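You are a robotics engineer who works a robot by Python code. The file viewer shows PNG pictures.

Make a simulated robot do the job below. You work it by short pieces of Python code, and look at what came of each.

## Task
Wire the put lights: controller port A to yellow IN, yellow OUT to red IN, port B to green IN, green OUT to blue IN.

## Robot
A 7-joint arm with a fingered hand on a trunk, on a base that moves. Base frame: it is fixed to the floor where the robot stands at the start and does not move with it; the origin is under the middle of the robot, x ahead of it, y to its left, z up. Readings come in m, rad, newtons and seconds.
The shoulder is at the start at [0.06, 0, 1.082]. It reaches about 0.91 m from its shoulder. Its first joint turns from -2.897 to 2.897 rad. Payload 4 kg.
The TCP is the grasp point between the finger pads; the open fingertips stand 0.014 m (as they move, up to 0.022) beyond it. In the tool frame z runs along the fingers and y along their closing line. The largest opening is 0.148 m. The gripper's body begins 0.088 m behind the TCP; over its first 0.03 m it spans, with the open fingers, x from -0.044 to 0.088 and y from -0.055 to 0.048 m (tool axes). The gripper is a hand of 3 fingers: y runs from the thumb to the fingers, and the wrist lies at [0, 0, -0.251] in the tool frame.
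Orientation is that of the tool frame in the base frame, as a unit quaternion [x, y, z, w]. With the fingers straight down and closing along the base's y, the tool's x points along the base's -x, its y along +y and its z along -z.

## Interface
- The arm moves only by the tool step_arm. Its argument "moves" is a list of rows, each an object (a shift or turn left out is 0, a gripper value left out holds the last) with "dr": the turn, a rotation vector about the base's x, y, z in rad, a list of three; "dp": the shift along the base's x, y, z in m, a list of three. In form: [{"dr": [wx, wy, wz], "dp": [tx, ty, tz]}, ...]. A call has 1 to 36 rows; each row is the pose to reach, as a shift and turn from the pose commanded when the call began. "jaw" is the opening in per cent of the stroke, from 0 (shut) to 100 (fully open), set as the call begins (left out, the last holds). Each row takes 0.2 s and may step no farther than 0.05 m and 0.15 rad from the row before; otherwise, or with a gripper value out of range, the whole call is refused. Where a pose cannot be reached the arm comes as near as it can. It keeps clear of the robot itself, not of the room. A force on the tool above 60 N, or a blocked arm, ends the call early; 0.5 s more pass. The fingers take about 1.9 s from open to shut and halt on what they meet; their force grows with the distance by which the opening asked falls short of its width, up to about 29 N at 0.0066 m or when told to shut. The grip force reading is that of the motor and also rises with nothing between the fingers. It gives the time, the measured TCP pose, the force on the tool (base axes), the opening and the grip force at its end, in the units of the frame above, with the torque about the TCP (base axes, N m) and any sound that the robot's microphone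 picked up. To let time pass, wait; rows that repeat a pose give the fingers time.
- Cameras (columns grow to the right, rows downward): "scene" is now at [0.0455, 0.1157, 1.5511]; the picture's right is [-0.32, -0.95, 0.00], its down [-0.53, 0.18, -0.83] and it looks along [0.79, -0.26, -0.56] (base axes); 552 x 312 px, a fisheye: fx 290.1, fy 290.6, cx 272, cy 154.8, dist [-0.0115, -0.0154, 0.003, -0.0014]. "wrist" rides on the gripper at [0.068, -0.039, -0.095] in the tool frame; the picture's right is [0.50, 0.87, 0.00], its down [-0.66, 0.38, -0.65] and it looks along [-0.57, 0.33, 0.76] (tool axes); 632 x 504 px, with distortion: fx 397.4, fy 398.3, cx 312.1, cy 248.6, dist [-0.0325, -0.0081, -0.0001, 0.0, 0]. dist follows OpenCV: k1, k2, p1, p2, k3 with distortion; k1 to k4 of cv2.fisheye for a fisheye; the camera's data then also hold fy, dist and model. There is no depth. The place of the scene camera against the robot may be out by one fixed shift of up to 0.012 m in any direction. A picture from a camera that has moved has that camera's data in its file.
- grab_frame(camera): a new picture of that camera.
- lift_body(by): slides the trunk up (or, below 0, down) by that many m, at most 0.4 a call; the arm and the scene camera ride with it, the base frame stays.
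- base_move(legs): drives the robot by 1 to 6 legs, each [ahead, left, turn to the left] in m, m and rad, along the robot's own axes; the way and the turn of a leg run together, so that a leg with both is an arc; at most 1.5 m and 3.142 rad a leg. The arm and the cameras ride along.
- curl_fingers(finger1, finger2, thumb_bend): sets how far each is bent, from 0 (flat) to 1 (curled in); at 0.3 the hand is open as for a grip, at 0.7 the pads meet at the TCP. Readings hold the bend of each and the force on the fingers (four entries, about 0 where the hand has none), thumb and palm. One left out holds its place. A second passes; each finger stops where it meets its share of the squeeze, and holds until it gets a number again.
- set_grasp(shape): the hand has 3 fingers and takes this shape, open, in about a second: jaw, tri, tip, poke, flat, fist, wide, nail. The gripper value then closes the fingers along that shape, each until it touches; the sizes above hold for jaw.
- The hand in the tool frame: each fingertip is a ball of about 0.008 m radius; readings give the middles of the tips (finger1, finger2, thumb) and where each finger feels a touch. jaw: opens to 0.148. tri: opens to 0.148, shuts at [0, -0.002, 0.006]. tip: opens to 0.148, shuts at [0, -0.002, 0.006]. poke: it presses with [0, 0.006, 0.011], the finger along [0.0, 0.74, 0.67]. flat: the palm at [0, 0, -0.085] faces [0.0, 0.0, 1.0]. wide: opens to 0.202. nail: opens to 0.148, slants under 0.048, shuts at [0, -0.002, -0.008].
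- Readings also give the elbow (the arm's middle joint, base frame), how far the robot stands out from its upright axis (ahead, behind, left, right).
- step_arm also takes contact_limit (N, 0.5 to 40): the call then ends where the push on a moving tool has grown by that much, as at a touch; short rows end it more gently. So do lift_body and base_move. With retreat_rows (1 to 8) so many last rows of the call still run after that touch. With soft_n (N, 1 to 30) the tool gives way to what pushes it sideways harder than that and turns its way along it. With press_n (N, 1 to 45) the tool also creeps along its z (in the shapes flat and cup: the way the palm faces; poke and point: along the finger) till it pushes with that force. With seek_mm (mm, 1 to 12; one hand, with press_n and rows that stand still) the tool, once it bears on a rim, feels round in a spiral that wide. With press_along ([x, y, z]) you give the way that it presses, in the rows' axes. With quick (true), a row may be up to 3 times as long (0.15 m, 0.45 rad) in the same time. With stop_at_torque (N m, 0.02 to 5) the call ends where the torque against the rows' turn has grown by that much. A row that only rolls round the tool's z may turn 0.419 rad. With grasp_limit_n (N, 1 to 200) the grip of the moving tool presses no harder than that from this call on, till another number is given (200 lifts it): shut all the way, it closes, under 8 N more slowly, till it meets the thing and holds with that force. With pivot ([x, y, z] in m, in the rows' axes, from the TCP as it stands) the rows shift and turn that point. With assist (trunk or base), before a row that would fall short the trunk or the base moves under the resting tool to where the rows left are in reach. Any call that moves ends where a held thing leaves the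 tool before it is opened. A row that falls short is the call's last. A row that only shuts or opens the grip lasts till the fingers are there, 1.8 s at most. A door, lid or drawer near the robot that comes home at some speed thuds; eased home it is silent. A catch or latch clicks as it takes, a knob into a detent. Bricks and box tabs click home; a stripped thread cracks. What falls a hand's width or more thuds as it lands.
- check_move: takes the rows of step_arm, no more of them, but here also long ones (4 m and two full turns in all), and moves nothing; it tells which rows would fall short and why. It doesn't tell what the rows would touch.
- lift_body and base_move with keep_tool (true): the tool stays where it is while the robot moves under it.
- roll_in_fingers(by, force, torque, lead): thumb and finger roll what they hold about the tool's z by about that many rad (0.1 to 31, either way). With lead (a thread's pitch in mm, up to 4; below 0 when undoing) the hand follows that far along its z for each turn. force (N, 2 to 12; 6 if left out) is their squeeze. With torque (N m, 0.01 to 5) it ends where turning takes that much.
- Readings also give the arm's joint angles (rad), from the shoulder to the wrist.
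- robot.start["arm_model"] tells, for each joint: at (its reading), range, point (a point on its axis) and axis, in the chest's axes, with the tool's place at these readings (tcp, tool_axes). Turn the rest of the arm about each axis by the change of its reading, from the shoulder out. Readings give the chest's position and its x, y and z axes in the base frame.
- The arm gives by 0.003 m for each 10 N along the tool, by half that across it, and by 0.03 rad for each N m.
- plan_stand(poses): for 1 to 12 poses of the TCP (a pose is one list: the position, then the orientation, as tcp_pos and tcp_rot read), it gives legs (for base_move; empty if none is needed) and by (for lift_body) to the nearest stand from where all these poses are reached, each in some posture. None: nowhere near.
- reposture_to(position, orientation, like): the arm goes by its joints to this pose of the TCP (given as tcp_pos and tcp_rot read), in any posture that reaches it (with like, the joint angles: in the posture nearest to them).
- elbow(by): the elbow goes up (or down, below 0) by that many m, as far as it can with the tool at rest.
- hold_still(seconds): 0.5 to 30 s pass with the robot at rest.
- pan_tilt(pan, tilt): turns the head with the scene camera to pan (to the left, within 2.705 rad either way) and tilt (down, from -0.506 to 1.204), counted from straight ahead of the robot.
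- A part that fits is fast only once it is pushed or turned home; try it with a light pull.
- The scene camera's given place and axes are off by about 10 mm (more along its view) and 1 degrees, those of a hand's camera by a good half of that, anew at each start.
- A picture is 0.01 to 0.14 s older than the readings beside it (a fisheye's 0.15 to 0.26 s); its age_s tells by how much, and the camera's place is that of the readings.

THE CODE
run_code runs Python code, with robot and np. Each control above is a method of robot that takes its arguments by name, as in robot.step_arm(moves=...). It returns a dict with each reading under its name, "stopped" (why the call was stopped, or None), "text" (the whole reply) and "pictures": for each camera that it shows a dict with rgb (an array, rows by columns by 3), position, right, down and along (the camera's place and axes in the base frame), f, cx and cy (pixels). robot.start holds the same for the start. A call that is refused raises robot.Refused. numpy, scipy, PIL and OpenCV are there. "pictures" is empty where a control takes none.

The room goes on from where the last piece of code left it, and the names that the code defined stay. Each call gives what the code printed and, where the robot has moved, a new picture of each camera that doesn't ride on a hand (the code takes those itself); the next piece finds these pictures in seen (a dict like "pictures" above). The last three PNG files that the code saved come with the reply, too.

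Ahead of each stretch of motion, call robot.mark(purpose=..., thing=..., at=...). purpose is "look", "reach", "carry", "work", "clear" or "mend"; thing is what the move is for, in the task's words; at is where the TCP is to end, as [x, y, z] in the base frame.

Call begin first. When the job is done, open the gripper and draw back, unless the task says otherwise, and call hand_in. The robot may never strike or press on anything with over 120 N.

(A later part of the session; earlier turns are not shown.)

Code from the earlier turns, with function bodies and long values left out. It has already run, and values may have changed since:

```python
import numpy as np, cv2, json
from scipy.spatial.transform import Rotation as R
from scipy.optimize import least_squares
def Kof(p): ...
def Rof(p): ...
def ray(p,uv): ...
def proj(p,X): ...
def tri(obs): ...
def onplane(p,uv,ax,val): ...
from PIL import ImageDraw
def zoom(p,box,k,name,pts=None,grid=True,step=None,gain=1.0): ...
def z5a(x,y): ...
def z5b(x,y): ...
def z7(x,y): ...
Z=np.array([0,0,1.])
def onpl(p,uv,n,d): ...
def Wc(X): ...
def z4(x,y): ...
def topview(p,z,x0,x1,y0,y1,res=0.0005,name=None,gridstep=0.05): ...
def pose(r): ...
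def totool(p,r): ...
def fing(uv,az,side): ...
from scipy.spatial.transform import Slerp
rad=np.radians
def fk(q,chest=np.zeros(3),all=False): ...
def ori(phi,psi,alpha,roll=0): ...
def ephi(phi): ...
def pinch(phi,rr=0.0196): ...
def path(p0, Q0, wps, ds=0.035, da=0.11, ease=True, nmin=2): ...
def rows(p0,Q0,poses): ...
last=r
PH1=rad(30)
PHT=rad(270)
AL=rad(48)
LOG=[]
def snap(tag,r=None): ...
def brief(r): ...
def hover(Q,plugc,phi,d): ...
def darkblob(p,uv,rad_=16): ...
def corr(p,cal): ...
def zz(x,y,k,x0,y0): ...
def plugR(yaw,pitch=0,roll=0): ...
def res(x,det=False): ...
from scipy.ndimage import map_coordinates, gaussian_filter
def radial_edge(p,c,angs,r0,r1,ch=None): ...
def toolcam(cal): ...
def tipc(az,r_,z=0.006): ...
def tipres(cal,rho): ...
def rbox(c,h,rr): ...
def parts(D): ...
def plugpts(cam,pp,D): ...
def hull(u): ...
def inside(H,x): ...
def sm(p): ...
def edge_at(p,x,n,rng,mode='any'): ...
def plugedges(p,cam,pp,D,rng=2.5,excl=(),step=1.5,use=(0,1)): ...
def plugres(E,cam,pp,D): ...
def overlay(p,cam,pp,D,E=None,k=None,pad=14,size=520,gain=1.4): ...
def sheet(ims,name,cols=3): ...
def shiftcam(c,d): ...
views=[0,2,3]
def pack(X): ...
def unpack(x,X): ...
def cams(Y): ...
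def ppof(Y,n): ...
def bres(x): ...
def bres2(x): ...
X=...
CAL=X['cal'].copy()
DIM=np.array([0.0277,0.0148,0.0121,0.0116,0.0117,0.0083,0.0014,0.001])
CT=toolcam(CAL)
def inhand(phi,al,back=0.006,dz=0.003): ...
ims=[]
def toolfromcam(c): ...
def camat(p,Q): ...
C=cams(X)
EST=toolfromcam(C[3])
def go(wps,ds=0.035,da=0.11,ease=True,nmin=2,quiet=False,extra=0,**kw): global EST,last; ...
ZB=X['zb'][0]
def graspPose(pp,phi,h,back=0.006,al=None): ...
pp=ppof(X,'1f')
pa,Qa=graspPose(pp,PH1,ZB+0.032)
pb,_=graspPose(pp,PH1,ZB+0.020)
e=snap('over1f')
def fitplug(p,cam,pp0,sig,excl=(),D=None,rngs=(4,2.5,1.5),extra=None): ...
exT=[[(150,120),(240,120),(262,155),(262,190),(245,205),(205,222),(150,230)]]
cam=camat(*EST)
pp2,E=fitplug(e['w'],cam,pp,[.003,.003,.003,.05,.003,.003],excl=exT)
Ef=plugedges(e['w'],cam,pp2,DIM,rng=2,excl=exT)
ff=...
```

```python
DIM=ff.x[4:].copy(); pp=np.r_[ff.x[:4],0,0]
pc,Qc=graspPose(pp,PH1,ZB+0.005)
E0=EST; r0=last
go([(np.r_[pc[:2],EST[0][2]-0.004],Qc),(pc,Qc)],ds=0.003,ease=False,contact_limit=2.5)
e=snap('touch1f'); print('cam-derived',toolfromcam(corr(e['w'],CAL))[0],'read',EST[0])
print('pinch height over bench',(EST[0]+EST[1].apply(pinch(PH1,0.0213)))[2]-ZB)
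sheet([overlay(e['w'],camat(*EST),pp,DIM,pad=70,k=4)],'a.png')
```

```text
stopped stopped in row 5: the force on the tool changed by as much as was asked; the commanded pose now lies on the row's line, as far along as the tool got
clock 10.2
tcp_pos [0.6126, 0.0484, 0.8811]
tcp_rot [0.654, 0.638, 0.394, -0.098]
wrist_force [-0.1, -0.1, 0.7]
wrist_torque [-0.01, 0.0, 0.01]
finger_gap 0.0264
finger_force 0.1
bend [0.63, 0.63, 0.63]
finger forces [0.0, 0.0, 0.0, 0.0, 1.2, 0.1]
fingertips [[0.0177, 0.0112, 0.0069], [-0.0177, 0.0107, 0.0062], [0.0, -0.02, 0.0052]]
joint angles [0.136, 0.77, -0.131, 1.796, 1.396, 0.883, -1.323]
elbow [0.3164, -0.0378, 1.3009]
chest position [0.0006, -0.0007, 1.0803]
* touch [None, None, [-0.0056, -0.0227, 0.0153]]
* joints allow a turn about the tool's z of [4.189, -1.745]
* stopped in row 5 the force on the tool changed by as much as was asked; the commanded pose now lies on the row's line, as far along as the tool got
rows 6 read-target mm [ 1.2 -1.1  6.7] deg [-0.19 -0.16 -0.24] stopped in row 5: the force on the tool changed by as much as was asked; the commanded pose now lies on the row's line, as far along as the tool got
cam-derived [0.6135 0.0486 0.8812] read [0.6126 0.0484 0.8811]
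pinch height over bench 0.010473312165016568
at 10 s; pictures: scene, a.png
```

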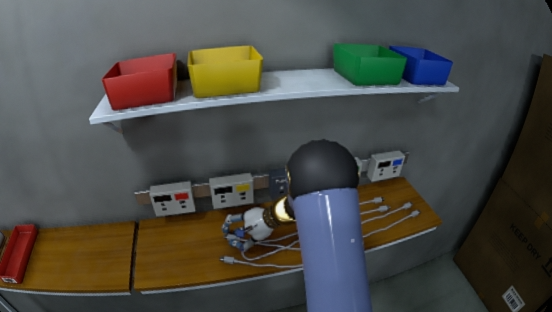

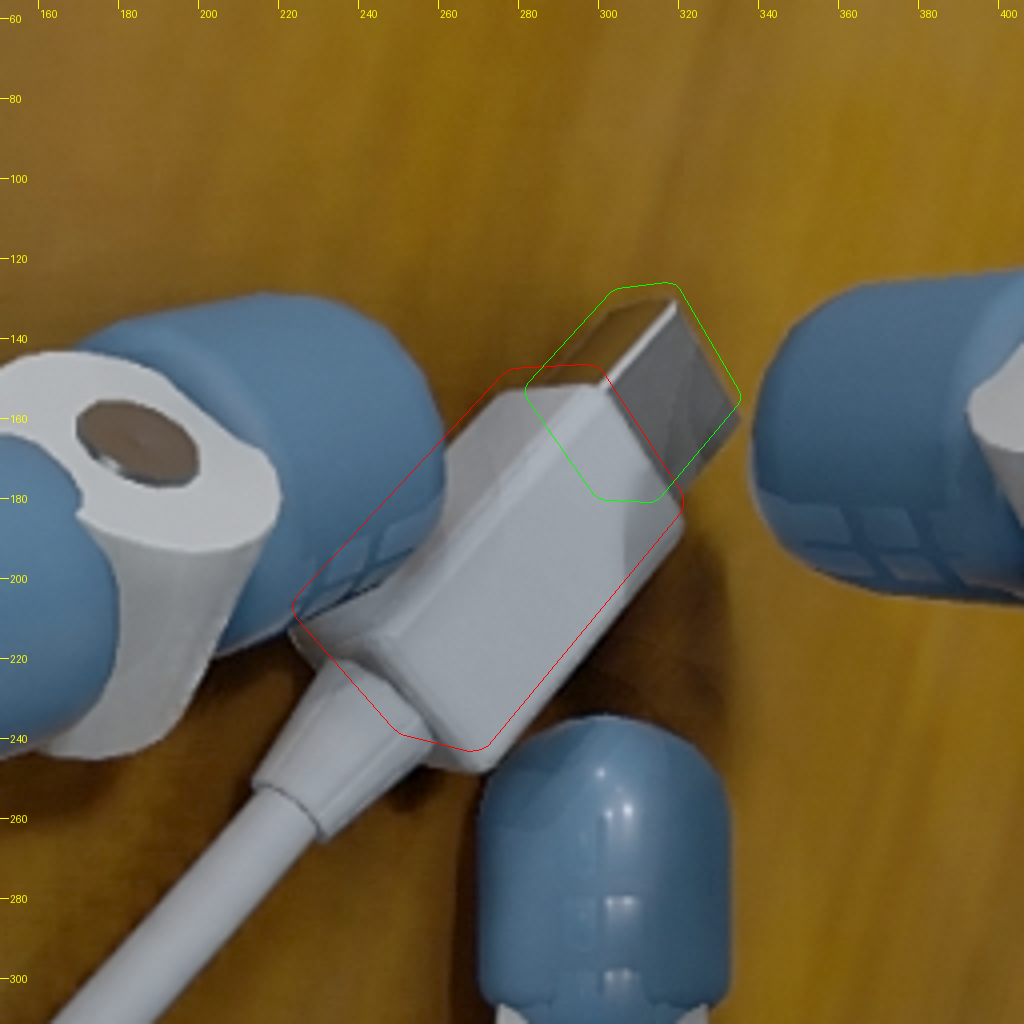

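```python
cam=camat(*EST)
exT=[[(150,120),(240,120),(265,155),(265,190),(248,207),(205,224),(150,230)],[(272,244),(285,232),(340,232),(340,300),(268,300)]]
pp2,E=fitplug(e['w'],cam,pp,[.003,.003,.003,.05,.003,.003],excl=exT,rngs=(6,3,1.5))
def inplug(pp,P): return plugR(*pp[3:6]).inv().apply(P-pp[:3])
tipsW=EST[0]+EST[1].apply(np.array([tipc(30,0.0213),tipc(150,0.0213),tipc(270,0.0213)]))
print('tips in plug frame mm\n',inplug(pp2,tipsW)*1e3,'\ntouch',inplug(pp2,EST[0]+EST[1].apply(last['touch'][2]))*1e3)
sheet([overlay(e['w'],cam,pp2,DIM,E,k=6)],'a.png')
```

```text
fit n 138 rms 0.4 d mm [-0.52 -1.86  1.46] deg [0.4 0.1 0. ] sd [0.26 0.07 0.33 0.23 0.22 0.17]
tips in plug frame mm
 [[ 14.0016  -1.1816  27.0707]
 [ -7.5513 -19.5038   3.3887]
 [ -7.1675  17.3866   3.2345]] 
touch [-3.9792 15.7225 -7.1036]
at 10 s; pictures: a.png
```

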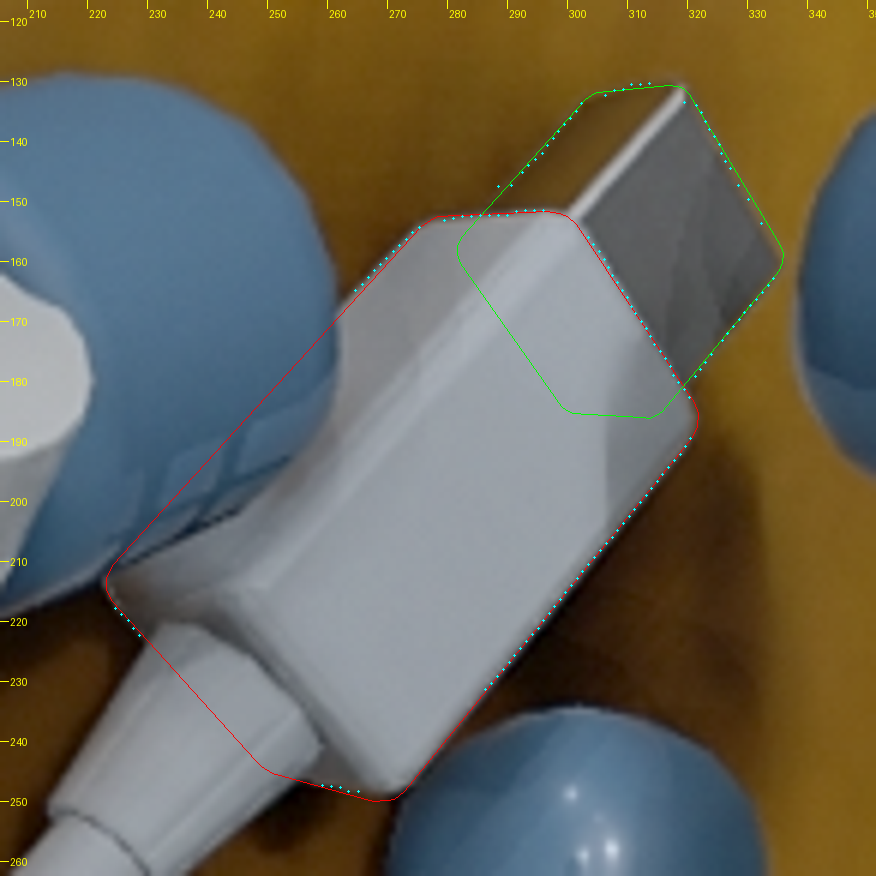

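```python
lft=plugR(*pp2[3:6]).apply([0,1,0])
go([(EST[0]+lft*0.001-Z*0.0012,EST[1])],nmin=1,ease=False,quiet=True); print(last['wrist_force'],last['finger forces'],last.get('touch'))
last=robot.curl_fingers(finger2=0.78,thumb_bend=0.78); brief(last)
e=snap('pinch1f'); sheet([overlay(e['w'],camat(*EST),pp2,DIM,pad=70,k=4)],'a.png')
```

```text
rows 1 read-target mm [-0.8 -0.5  1.1] deg [-0.04 -0.2   0.09] None
[0.3, -0.3, 3.0] [0.0, 0.0, 0.1, 0.0, 2.9, 0.1] [None, None, [-0.0042, -0.0204, 0.015]]
stopped None
clock 12.0
tcp_pos [0.6101, 0.0487, 0.88]
tcp_rot [0.654, 0.639, 0.394, -0.097]
wrist_force [0.3, 0.1, 1.1]
mean force [-0.16, -0.04, 1.25]
wrist_torque [-0.01, 0.02, -0.03]
finger_gap 0.0158
finger_force 11.7
bend [0.63, 0.7, 0.68]
finger forces [0.0, 11.0, 0.0, 0.0, 11.1, 0.1]
fingertips [[0.0177, 0.0112, 0.0069], [-0.0054, 0.0113, 0.0032], [-0.0004, -0.014, 0.0083]]
joint angles [0.138, 0.768, -0.129, 1.803, 1.401, 0.881, -1.33]
elbow [0.3164, -0.0378, 1.3009]
chest position [0.0006, -0.0007, 1.0803]
* touch [None, [-0.0051, 0.006, 0.0068], [-0.0016, -0.0088, 0.0057]]
at 12 s; pictures: scene, a.png
```

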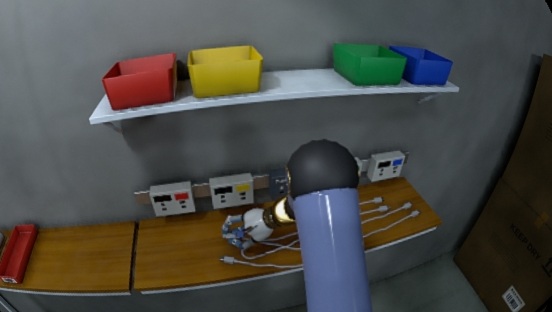

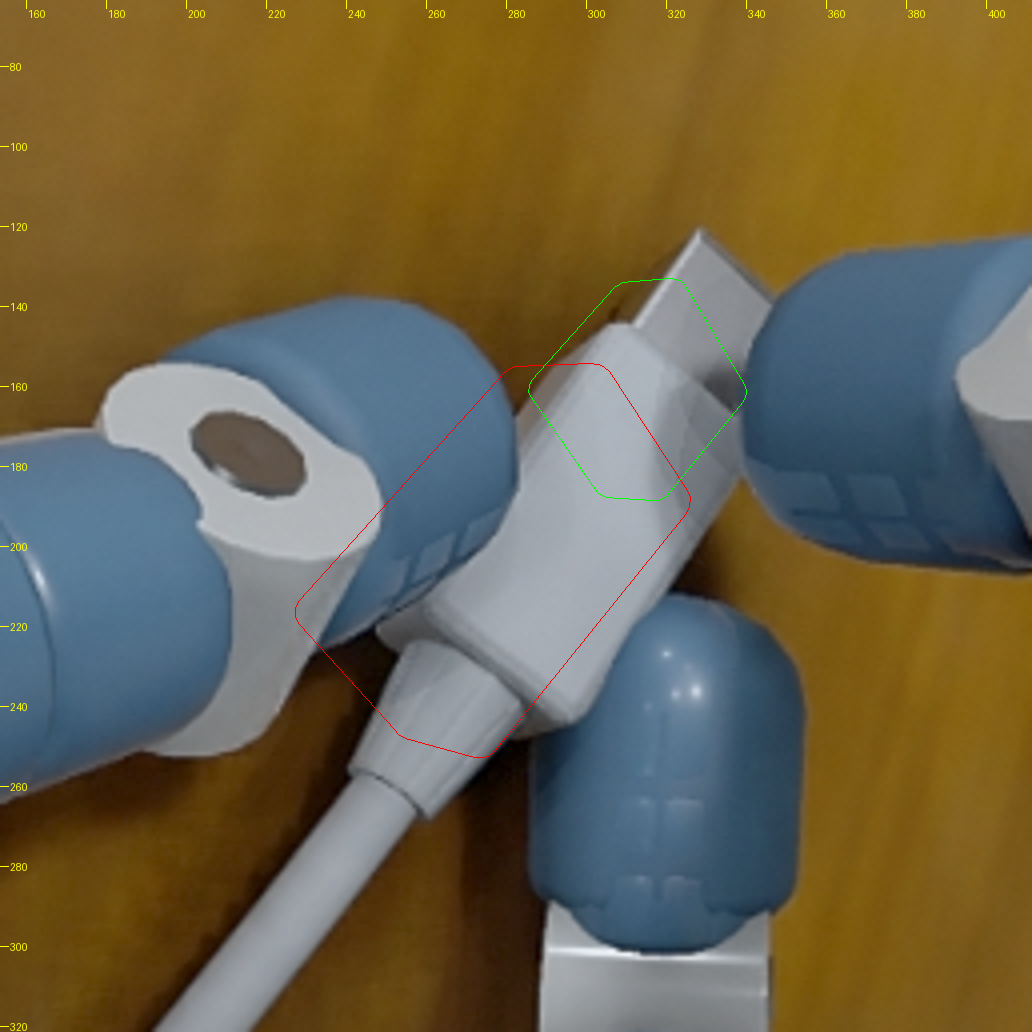

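```python
w=e['w']; zoom(w,(230,105,370,275),7,'b.png',gain=1.3)
def ph_mat(pp): return pp[:3],plugR(*pp[3:6])
def to_tool(pp,T):
    Qi=T[1].inv(); return np.r_[Qi.apply(pp[:3]-T[0]),(Qi*plugR(*pp[3:6])).as_euler('ZYX')]
def to_world(ph,T): return np.r_[T[0]+T[1].apply(ph[:3]),(T[1]*plugR(*ph[3:6])).as_euler('ZYX')]
cam=camat(*EST)
L,Wd,T_,nl,nw,nt=DIM[:6]
kp=np.array([[L/2+nl,nw/2-0.0005,nt/2],[L/2-0.0005,Wd/2-0.0007,T_/2-0.0005],[-L/2+.0005,Wd/2-0.0007,T_/2-0.0005],[-L/2+.0005,-Wd/2+0.0005,T_/2-0.0005],[-L/2+.0005,Wd/2-0.0005,-T_/2+0.0005]])
ob=np.array([zz(700,230,4,153,65),zz(625,328,4,153,65),zz(428,602,4,153,65),zz(578,718,4,153,65),zz(380,632,4,153,65)])
def pnp(cam,kp,ob,pp0,sig=(.004,.004,.004,.3,.3,.4)):
    f=least_squares(lambda x: np.r_[(proj(cam,plugR(*x[3:]).apply(kp)+x[:3])-ob).ravel(),(x-pp0)/np.array(sig)],pp0,x_scale=[.001]*3+[.02]*3); print('pnp res',np.round(f.fun[:-6],1)); return f.x
pp3=pnp(cam,kp,ob,pp2)
exT=[[(150,120),(262,130),(287,165),(287,190),(270,208),(250,220),(150,240)],[(283,252),(297,238),(308,218),(318,206),(360,206),(360,300),(283,300)],[(343,130),(420,110),(420,210),(342,200),(334,175),(337,150)]]
pp3,E=fitplug(w,cam,pp3,[.003,.003,.003,.1,.1,.1],excl=exT,rngs=(3,2,1.5))
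print(np.degrees(pp3[3:]-pp2[3:]),(pp3-pp2)[:3]*1e3)
print('tips',inplug(pp3,EST[0]+EST[1].apply(last['fingertips']))*1e3,'touch',inplug(pp3,EST[0]+EST[1].apply(last['touch'][1:]))*1e3)
sheet([overlay(w,cam,pp3,DIM,E,k=6)],'a.png')
```

```text
pnp res [ 0.2  0.8 -0.6 -0.9 -0.2  0.3  0.3  0.5  0.2 -0.6]
fit n 73 rms 0.58 d mm [-0.67  0.14  0.97] deg [-3.  -0.5 -4.6] sd [0.95 0.18 1.08 0.82 0.77 1.17]
[  1.628    2.3017 -26.4578] [3.0598 2.6017 3.6683]
tips [[  9.7577  -9.7303  19.429 ]
 [ -6.2688 -13.8472   2.8908]
 [ -6.7015  12.3478   5.0672]] touch [[-4.8395 -7.8109  1.2595]
 [-7.9048  6.5436  5.3888]]
at 12 s; pictures: b.png, a.png
```

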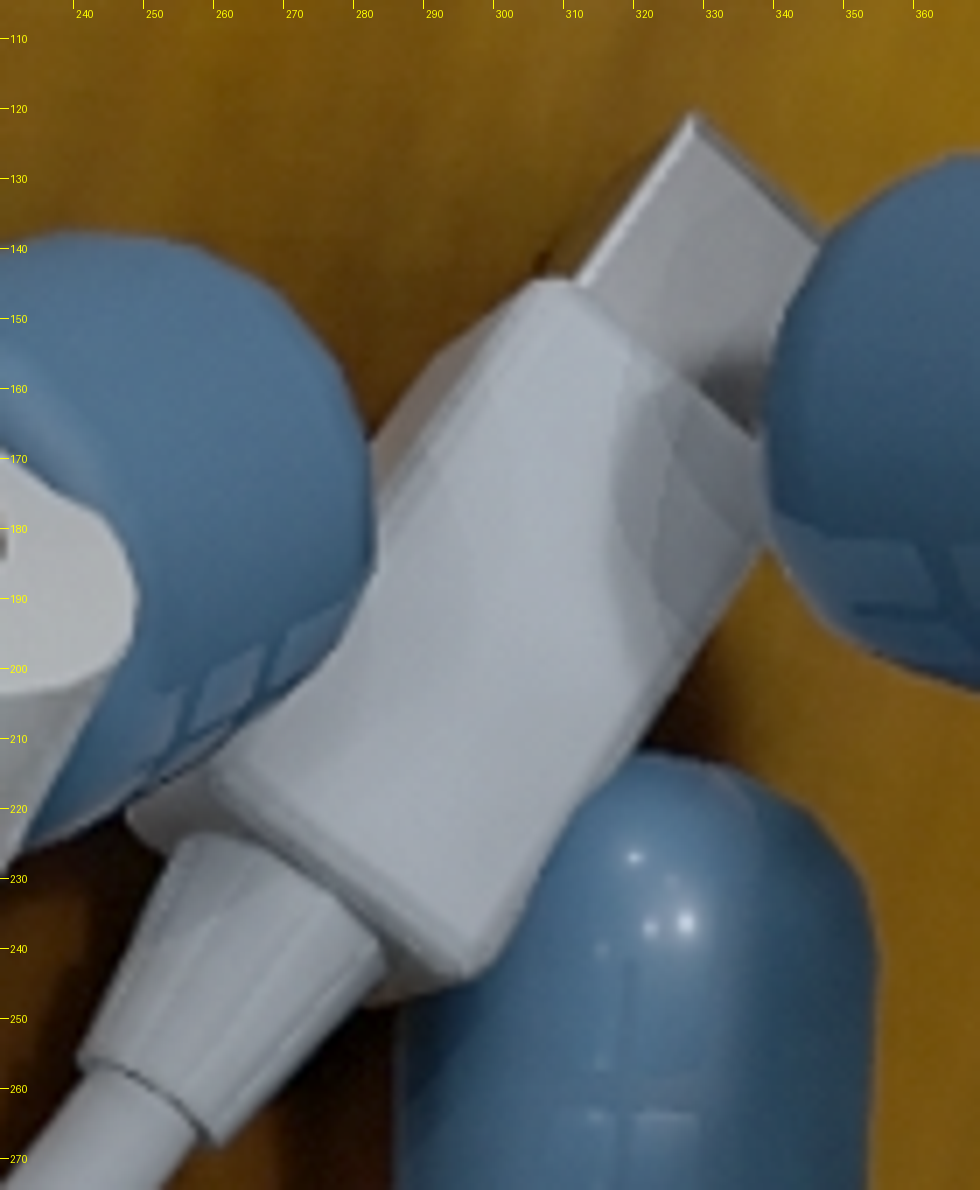

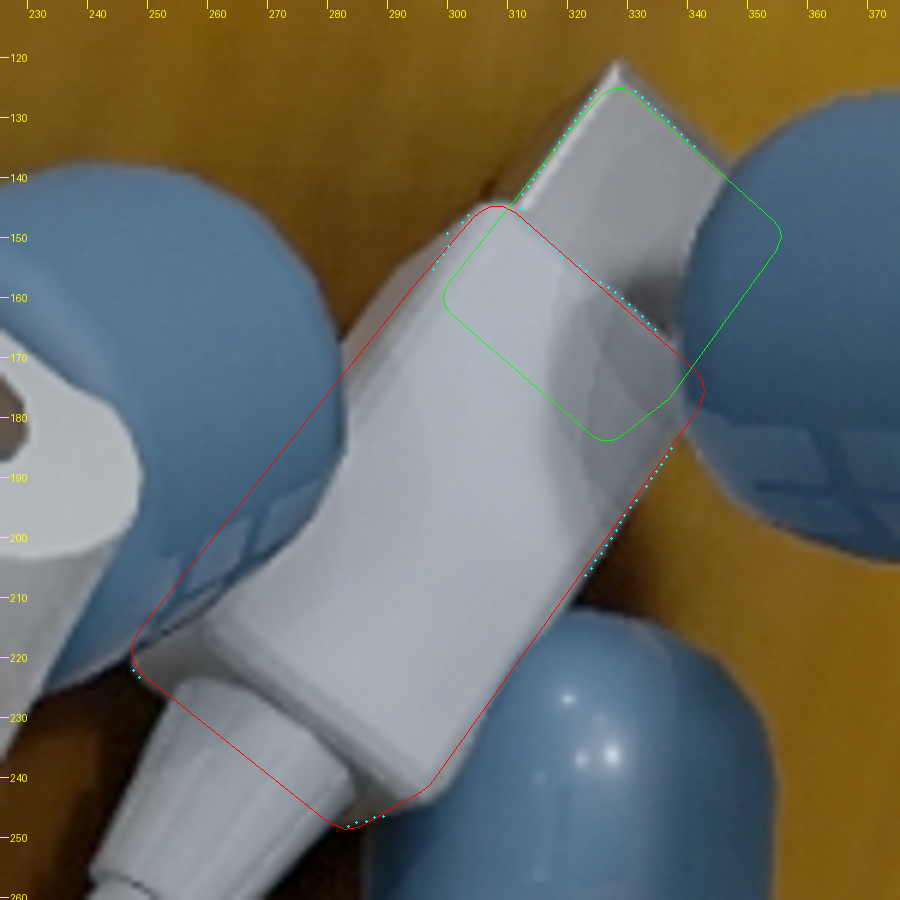

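```python
def edge_at(p,x,n,rng,mode='any'):
    t=np.arange(-rng-1,rng+1.01,0.25); S=sm(p)
    v=np.array([map_coordinates(c,[x[1]+t*n[1],x[0]+t*n[0]],order=1,mode='nearest') for c in S])
    v=gaussian_filter(v,(0,1.2),mode='nearest'); g=np.gradient(v,axis=1)*4
    wood=v[0,-1]>1.6*v[2,-1]
    if wood and v[2,0]-v[2,-1]>25: m=-(0.1*g[0]+0.3*g[1]+0.6*g[2])*1.7*np.exp(-0.5*(np.maximum(0,v[2]-v[2,-1]-50)/50)**2)
    else: m=np.linalg.norm(g,axis=0)
    mm=m*np.exp(-0.5*(t/(1.5*rng))**2); i=4+np.argmax(mm[4:-4])
    if wood and v[2,0]-v[2,-1]>25: 
        m=-(0.1*g[0]+0.3*g[1]+0.6*g[2])*1.7
        while 1<i<len(t)-2 and m[i-1]>m[i]: i-=1
    den=m[i-1]-2*m[i]+m[i+1]; o=0.5*(m[i-1]-m[i+1])/den if den<-1e-6 else 9
    if abs(o)>1: return None
    return x+(t[i]+0.25*o)*n,m[i],v[:,0],v[:,-1]
z7b=lambda x,y: zz(x,y,7,230,105)
kp=np.array([[L/2+nl,nw/2-0.0002,nt/2],[L/2-0.0004,Wd/2-0.0004,T_/2-0.0004],[L/2-0.0004,Wd/2-0.0004,-T_/2+0.0004],[-L/2+.0005,Wd/2-0.0007,T_/2-0.0005],[-L/2+.0004,-Wd/2+0.0004,T_/2-0.0004],[-L/2+.0004,Wd/2-0.0004,-T_/2+0.0004],[-L/2+.0004,-Wd/2+0.0004,-T_/2+0.0004]])
ob=np.array([z7b(695,115),z7b(548,282),z7b(440,348),z7b(222,775),z7b(480,975),z7b(127,820),z7b(385,1008)])
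pp3=pnp(cam,kp,ob,pp2)
pp3,E=fitplug(w,cam,pp3,[.003,.003,.003,.1,.1,.1],excl=exT,rngs=(1.5,1.5))
print(np.degrees(pp3[3:]-pp2[3:]),(pp3-pp2)[:3]*1e3)
print('tips',inplug(pp3,EST[0]+EST[1].apply(last['fingertips']))*1e3,'touch',inplug(pp3,EST[0]+EST[1].apply(last['touch'][1:]))*1e3)
sheet([overlay(w,cam,pp3,DIM,E,k=6)],'a.png')
```

```text
pnp res [-1.4 -0.1  0.7 -0.9  1.   0.9 -0.4  0.2  0.5  0.9  0.2 -0.6 -0.8 -0.5]
fit n 77 rms 0.63 d mm [-0.62 -0.01  0.73] deg [-2.6  0.6 -1.4] sd [0.33 0.14 0.42 0.49 0.72 1.16]
[  2.949    3.0171 -21.3337] [3.4858 2.7931 3.0831]
tips [[  9.0812  -8.1673  20.8722]
 [ -7.0322 -13.309    4.7095]
 [ -6.7811  12.9782   4.5668]] touch [[-5.4438 -7.4794  2.5571]
 [-8.1362  7.2583  5.3949]]
at 12 s; pictures: a.png
```

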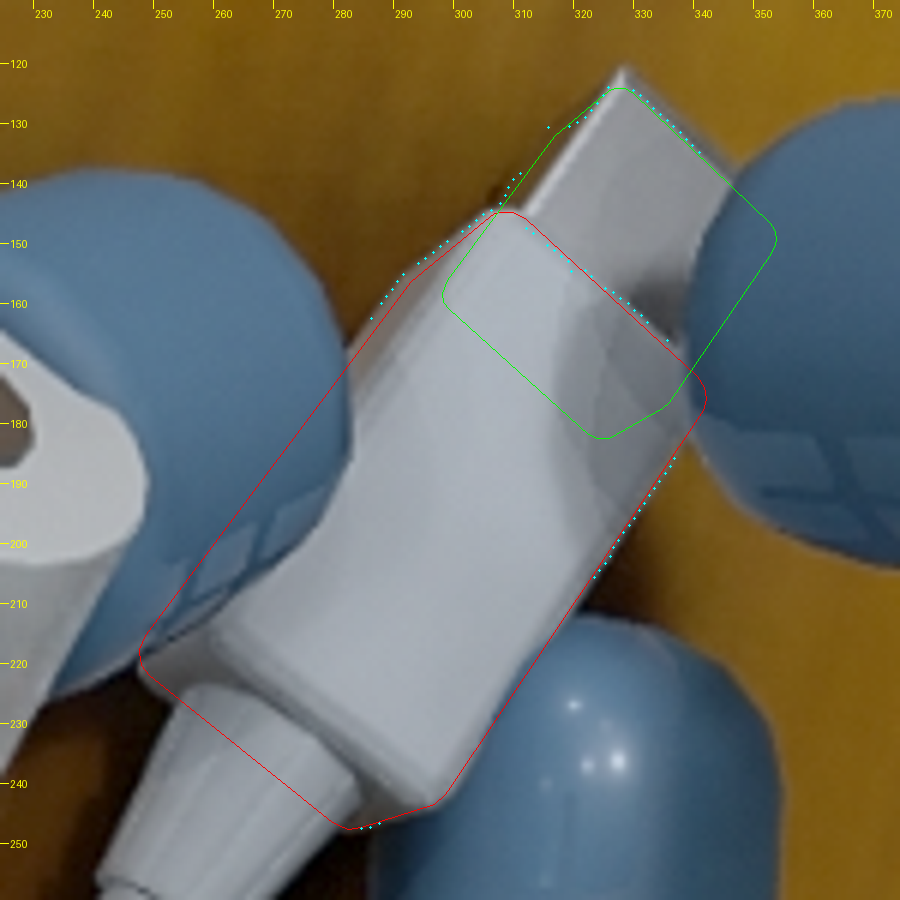

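```python
PHND=to_tool(pp3,EST)
robot.mark(purpose='carry',thing='cable plug to controller port A',at=[0.65,-0.125,0.955])
go([(EST[0]+np.array([-0.004,-0.008,0.028]),EST[1])],ds=0.012)
e=snap('lift1f'); sheet([overlay(e['w'],CT,PHND,DIM,pad=70,k=4)],'a.png')
```

```text
stopped None
clock 13.2
tcp_pos [0.6073, 0.0405, 0.9076]
tcp_rot [0.654, 0.639, 0.394, -0.097]
wrist_force [-0.3, 0.0, -0.2]
wrist_torque [0.02, 0.02, -0.01]
finger_gap 0.0164
finger_force 10.9
bend [0.63, 0.71, 0.68]
finger forces [0.0, 11.0, 0.0, 0.0, 11.1, 0.1]
fingertips [[0.0177, 0.0112, 0.0069], [-0.0057, 0.0094, 0.0019], [-0.0002, -0.0149, 0.0069]]
joint angles [0.141, 0.703, -0.148, 1.813, 1.346, 0.911, -1.269]
elbow [0.2996, -0.0418, 1.3157]
chest position [0.0006, -0.0007, 1.0803]
* touch [None, [-0.0045, 0.0051, 0.0047], [-0.0005, -0.0101, 0.0062]]
* joints allow a turn about the tool's z of [4.189, -1.745]
rows 4 read-target mm [-0.4 -0.4 -0.3] deg [-0.12 -0.08  0.03] None
at 13 s; pictures: scene, a.png
```

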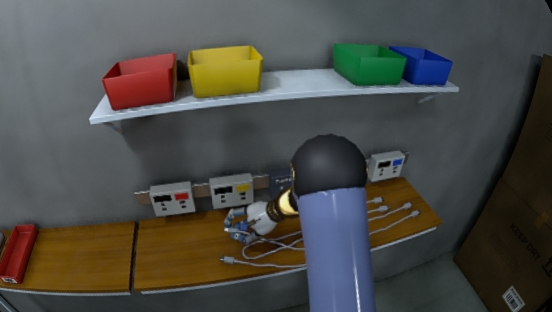

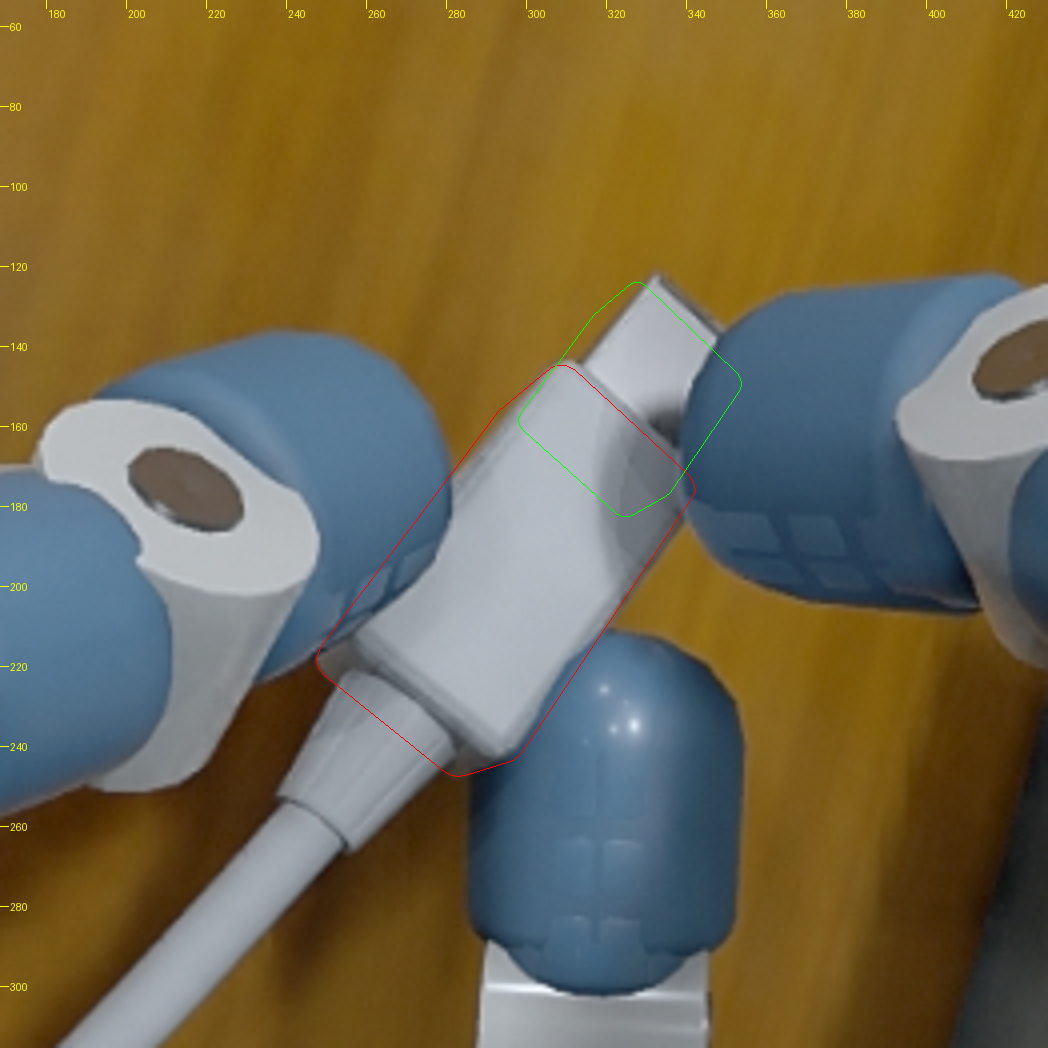

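```python
def zc(p,box,k,lo,hi,name=None,pts=None):
    rgb=np.clip((p['rgb'].astype(float)-lo)/(hi-lo)*255,0,255).astype(np.uint8); return zoom(rgb,box,k,name,pts=pts)
sheet([zc(LOG[-1]['w'],(240,110,360,270),7,20,200),zc(LOG[-3]['w'],(215,115,345,275),7,20,190)],'a.png')
```

```text
at 13 s; pictures: a.png
```

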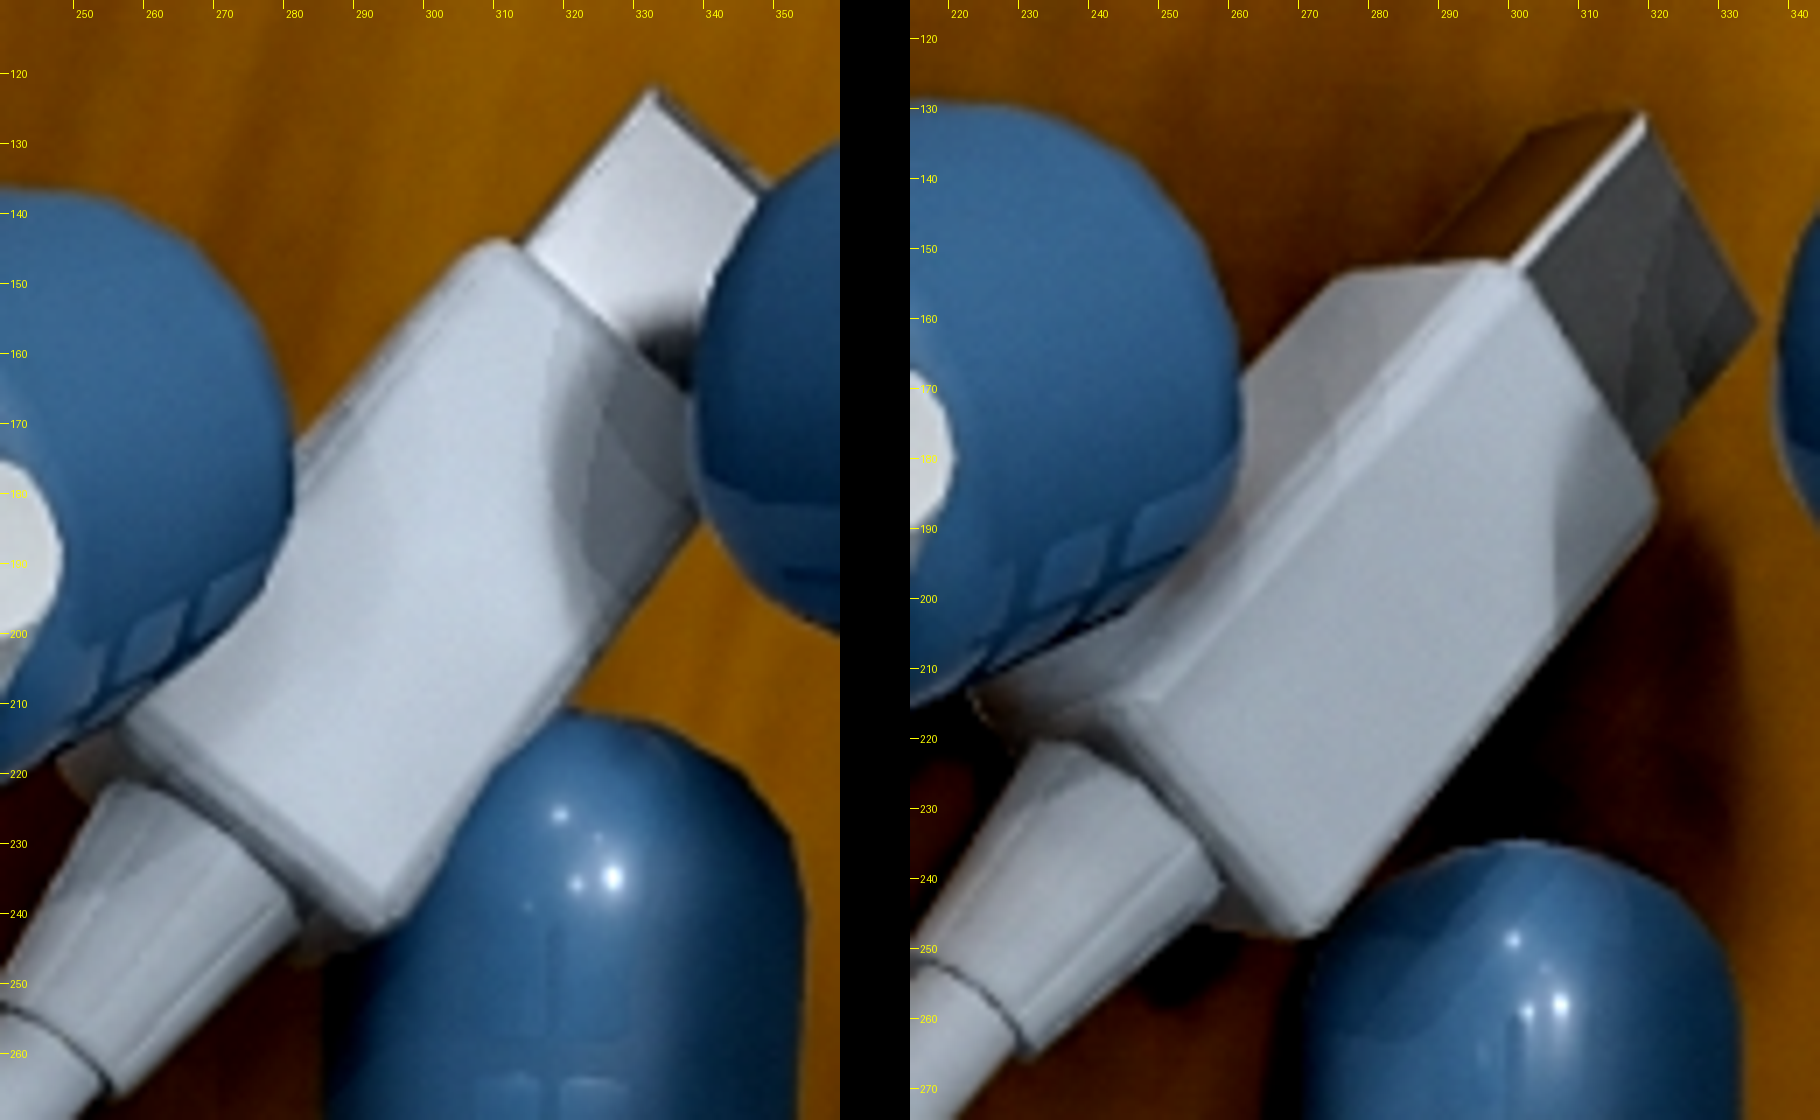

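```python
robot.mark(purpose='mend',thing='cable plug for controller port A',at=[0.611,0.049,0.881])
go([(EST[0]+np.array([0.004,0.008,-0.0265]),EST[1])],ds=0.012,quiet=True); print(last['wrist_force'],last['finger forces'])
last=robot.step_arm(moves=[{'dp':[0,0,0]}],jaw=22); print(last['fingertips'],last['finger forces'],last['stopped'])
Qn=ori(PHT,pp[3],AL); pc,_=graspPose(pp,PHT,ZB+0.036,back=0.004)
p_up=EST[0]+np.array([-0.002,-0.003,0.028])
print(robot.check_move(moves=rows(*EST,path(*EST,[(p_up,EST[1]),(pc,Qn)],ds=0.02,da=0.11)))['text'])
e=snap('down1f'); sheet([overlay(e['w'],camat(*EST),pp2,DIM,pad=70,k=4)],'a.png')
```

```text
rows 3 read-target mm [-0.4 -1.3  1.7] deg [-0.11 -0.13  0.1 ] None
[-1.2, 0.1, 0.7] [0.0, 11.1, 0.1, 0.1, 11.2, 0.1]
[[0.0216, 0.0128, 0.0062], [-0.0199, 0.0139, 0.0059], [0.0001, -0.0237, 0.005]] [0.0, 0.1, 0.0, 0.1, 1.2, 0.0] None
every row is in reach
fingertips at the last pose, as now bent (base frame): [[0.626, 0.032, 0.892], [0.59, 0.054, 0.892], [0.619, 0.064, 0.92]]
at 16 s; pictures: scene, a.png
```

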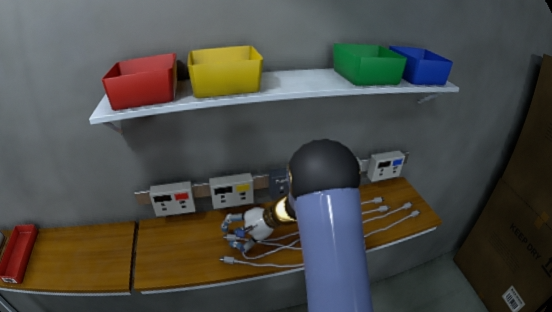

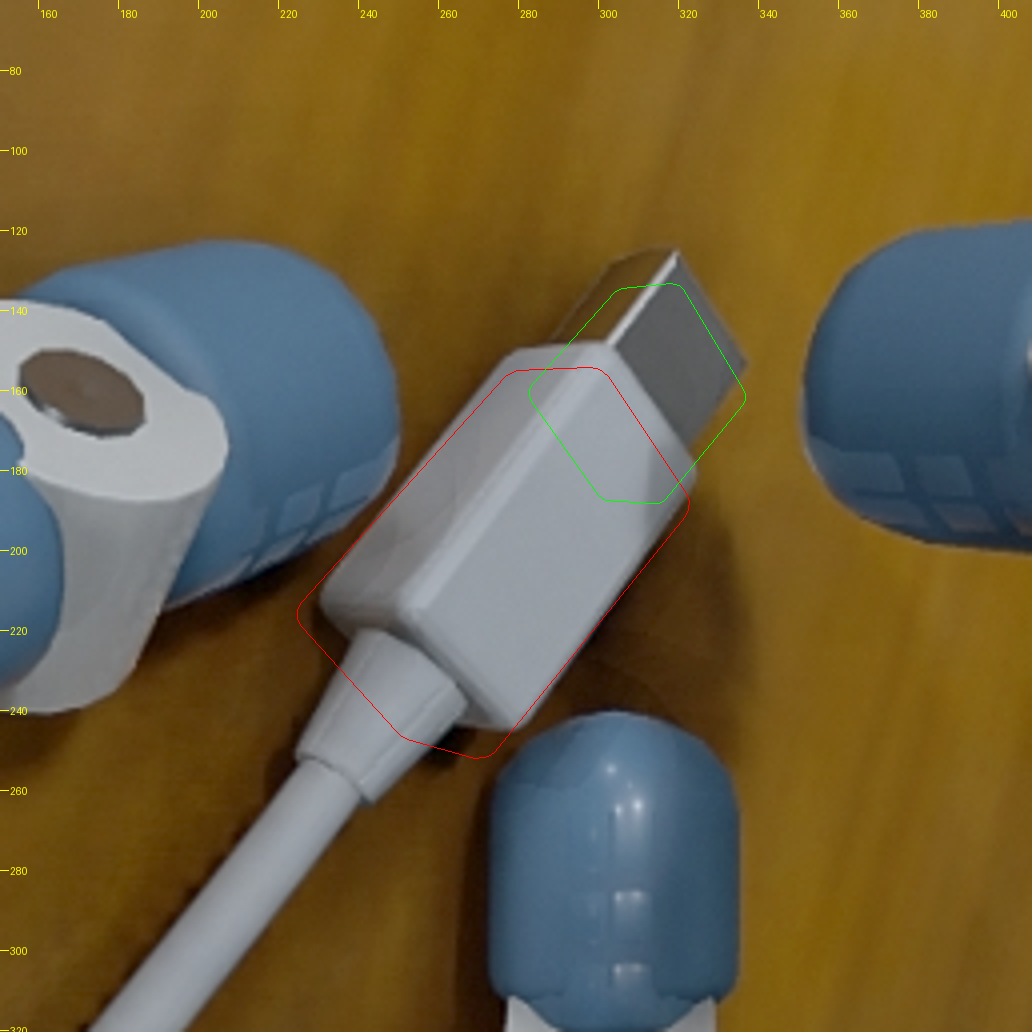

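```python
cam=camat(*EST)
exT=[[(150,110),(235,110),(252,155),(252,185),(235,202),(200,218),(150,230)],[(276,252),(290,236),(340,232),(340,300),(268,300)]]
pp,E=fitplug(e['w'],cam,pp2+[0,0,0,0.03,0,0],[.003,.003,.003,.08,.003,.003],excl=exT,rngs=(8,4,2,1.5)); print(pp,np.degrees(pp[3]))
im0=overlay(e['w'],cam,pp,DIM,E,k=4)
pp[4:]=0
pc,Qn=graspPose(pp,PHT,ZB+0.034,back=0.004); pd,_=graspPose(pp,PHT,ZB+0.022,back=0.004)
Qh=Slerp([0,1],R.concatenate([EST[1],Qn]))
go([(EST[0]+[-0.002,-0.002,0.024],Qh(0.06)),(pc+[0,0,0.004],Qh(0.5)),(pc,Qh(0.95)),(pd,Qn)],ds=0.014,da=0.135,jaw=18)
e=snap('over1f_b'); sheet([im0,overlay(e['w'],camat(*EST),pp,DIM,pad=70,k=4)],'a.png')
```

```text
fit n 194 rms 0.49 d mm [ 1.57  2.15 -1.07] deg [2.1 0.  0. ] sd [0.22 0.07 0.28 0.21 0.17 0.18]
[0.6157 0.0551 0.8648 1.0979 0.003  0.0007] 62.90271649827892
stopped None
clock 20.5
tcp_pos [0.6109, 0.0474, 0.8912]
tcp_rot [0.888, -0.214, 0.096, -0.395]
wrist_force [-0.8, 0.8, -0.3]
wrist_torque [-0.02, 0.02, -0.01]
finger_gap 0.0264
finger_force 0.1
bend [0.63, 0.63, 0.63]
finger forces [0.0, 0.1, 0.0, 0.1, 0.0, 0.1]
fingertips [[0.0178, 0.0099, 0.006], [-0.0179, 0.0099, 0.007], [-0.0002, -0.0228, 0.0062]]
joint angles [0.042, 0.789, -0.276, 1.74, 1.375, 1.023, 0.798]
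elbow [0.3214, -0.0219, 1.2933]
chest position [0.0006, -0.0007, 1.0806]
* joints allow a turn about the tool's z of [2.094, -3.84]
rows 21 read-target mm [-1.  -0.3 -0.2] deg [-0.05 -0.06 -0.04] None
at 20 s; pictures: scene, a.png
```

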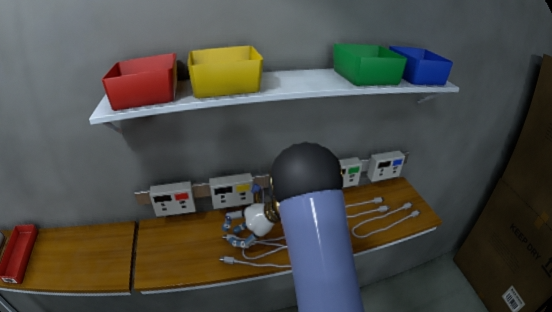

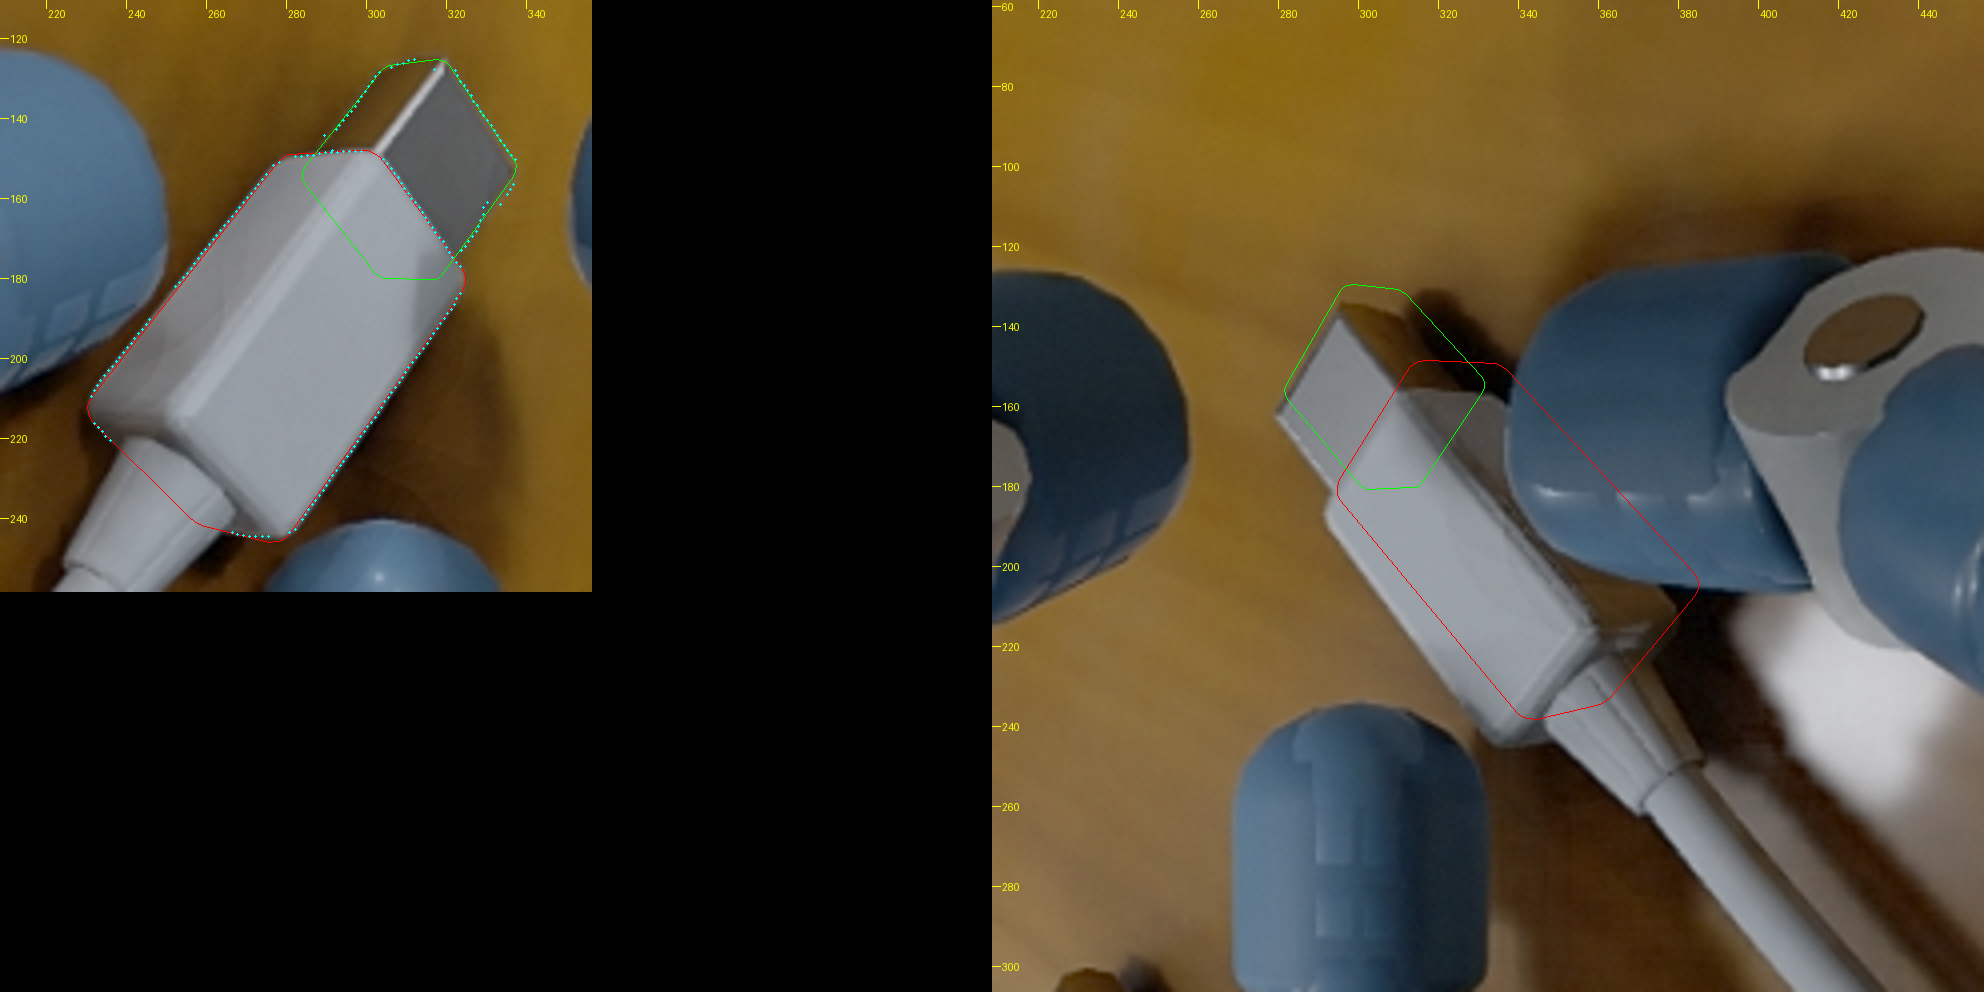

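```python
cam=camat(*EST)
exF=[[(450,110),(350,110),(333,155),(333,185),(350,204),(380,210),(450,225)],[(328,252),(314,236),(265,232),(265,300),(335,300)]]
ppb,E=fitplug(e['w'],cam,pp,[.004,.004,.004,.08,.003,.003],excl=exF+[[(360,200),(400,200),(400,240),(360,225)]],rngs=(9,5,3,2,1.5)); print(ppb,np.degrees(ppb[3]))
sheet([overlay(e['w'],cam,ppb,DIM,E,k=6)],'a.png')
dlt=EST[1].inv().apply(ppb[:3]-pp[:3]); print('mismatch in tool frame mm',dlt*1e3)
Rr=(EST[1].inv()*Qc).as_matrix()  # old tool -> new tool
d=np.linalg.lstsq((np.eye(3)-Rr)[:2,:2],-dlt[:2],rcond=None)[0]; print('camera xy correction in tool mm',d*1e3)
print(CT['position'])
for i in range(len(LOG)):
    b,Qb=toolfromcam(corr(LOG[i]['w'],CAL)); t,Qt=pose(LOG[i]['r']); print(LOG[i]['tag'],'cam-tcp base',np.round((b-t)*1e3,1),'tool',np.round(Qt.inv().apply(b-t)*1e3,1),np.round(np.degrees((Qt.inv()*Qb).as_rotvec()),2))
```

```text
fit n 135 rms 0.76 d mm [-2.92  1.   -0.48] deg [-1.7  0.1  0. ] sd [0.14 0.37 0.39 0.55 0.22 0.17]
[0.6128 0.0561 0.8643 1.0679 0.002  0.0004] 61.18609418555964
mismatch in tool frame mm [-3.0541  0.6521 -0.0063]
camera xy correction in tool mm [ 1.3293 -1.2589]
[ 0.0568 -0.0285 -0.0867]
start cam-tcp base [ 0.8 -0.6  1.6] tool [-0.8 -0.6 -1.6] [ 0.03 -0.   -0.06]
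pre cam-tcp base [ 0.9 -0.6  1.6] tool [-0.9 -0.6 -1.6] [ 0.03 -0.01 -0.06]
in1 cam-tcp base [ 1.1 -2.2  0.3] tool [-1.9  0.6 -1.4] [ 0.23 -0.03 -0.26]
in2 cam-tcp base [-0.1  2.2  0.1] tool [ 1.7 -0.6  1.2] [ 0.02 -0.09  0.08]
over1f cam-tcp base [1.7 2.3 1.8] tool [2.7 1.9 0.9] [ 0.03 -0.03  0.04]
touch1f cam-tcp base [0.9 0.2 0.1] tool [0.1 0.8 0.4] [-0.08  0.09 -0.14]
pinch1f cam-tcp base [1.2 0.2 0.2] tool [0.1 1.1 0.5] [ 0.01  0.08 -0.1 ]
lift1f cam-tcp base [0.5 1.2 1.4] tool [1.7 0.8 0. ] [ 0.    0.06 -0.18]
down1f cam-tcp base [ 0.7 -0.  -0.8] tool [-0.7  0.4  0.8] [ 0.04  0.02 -0.13]
over1f_b cam-tcp base [-0.   0.9  1.2] tool [-0.4 -1.4 -0.2] [-0.05  0.03  0.14]
at 20 s; pictures: a.png
```

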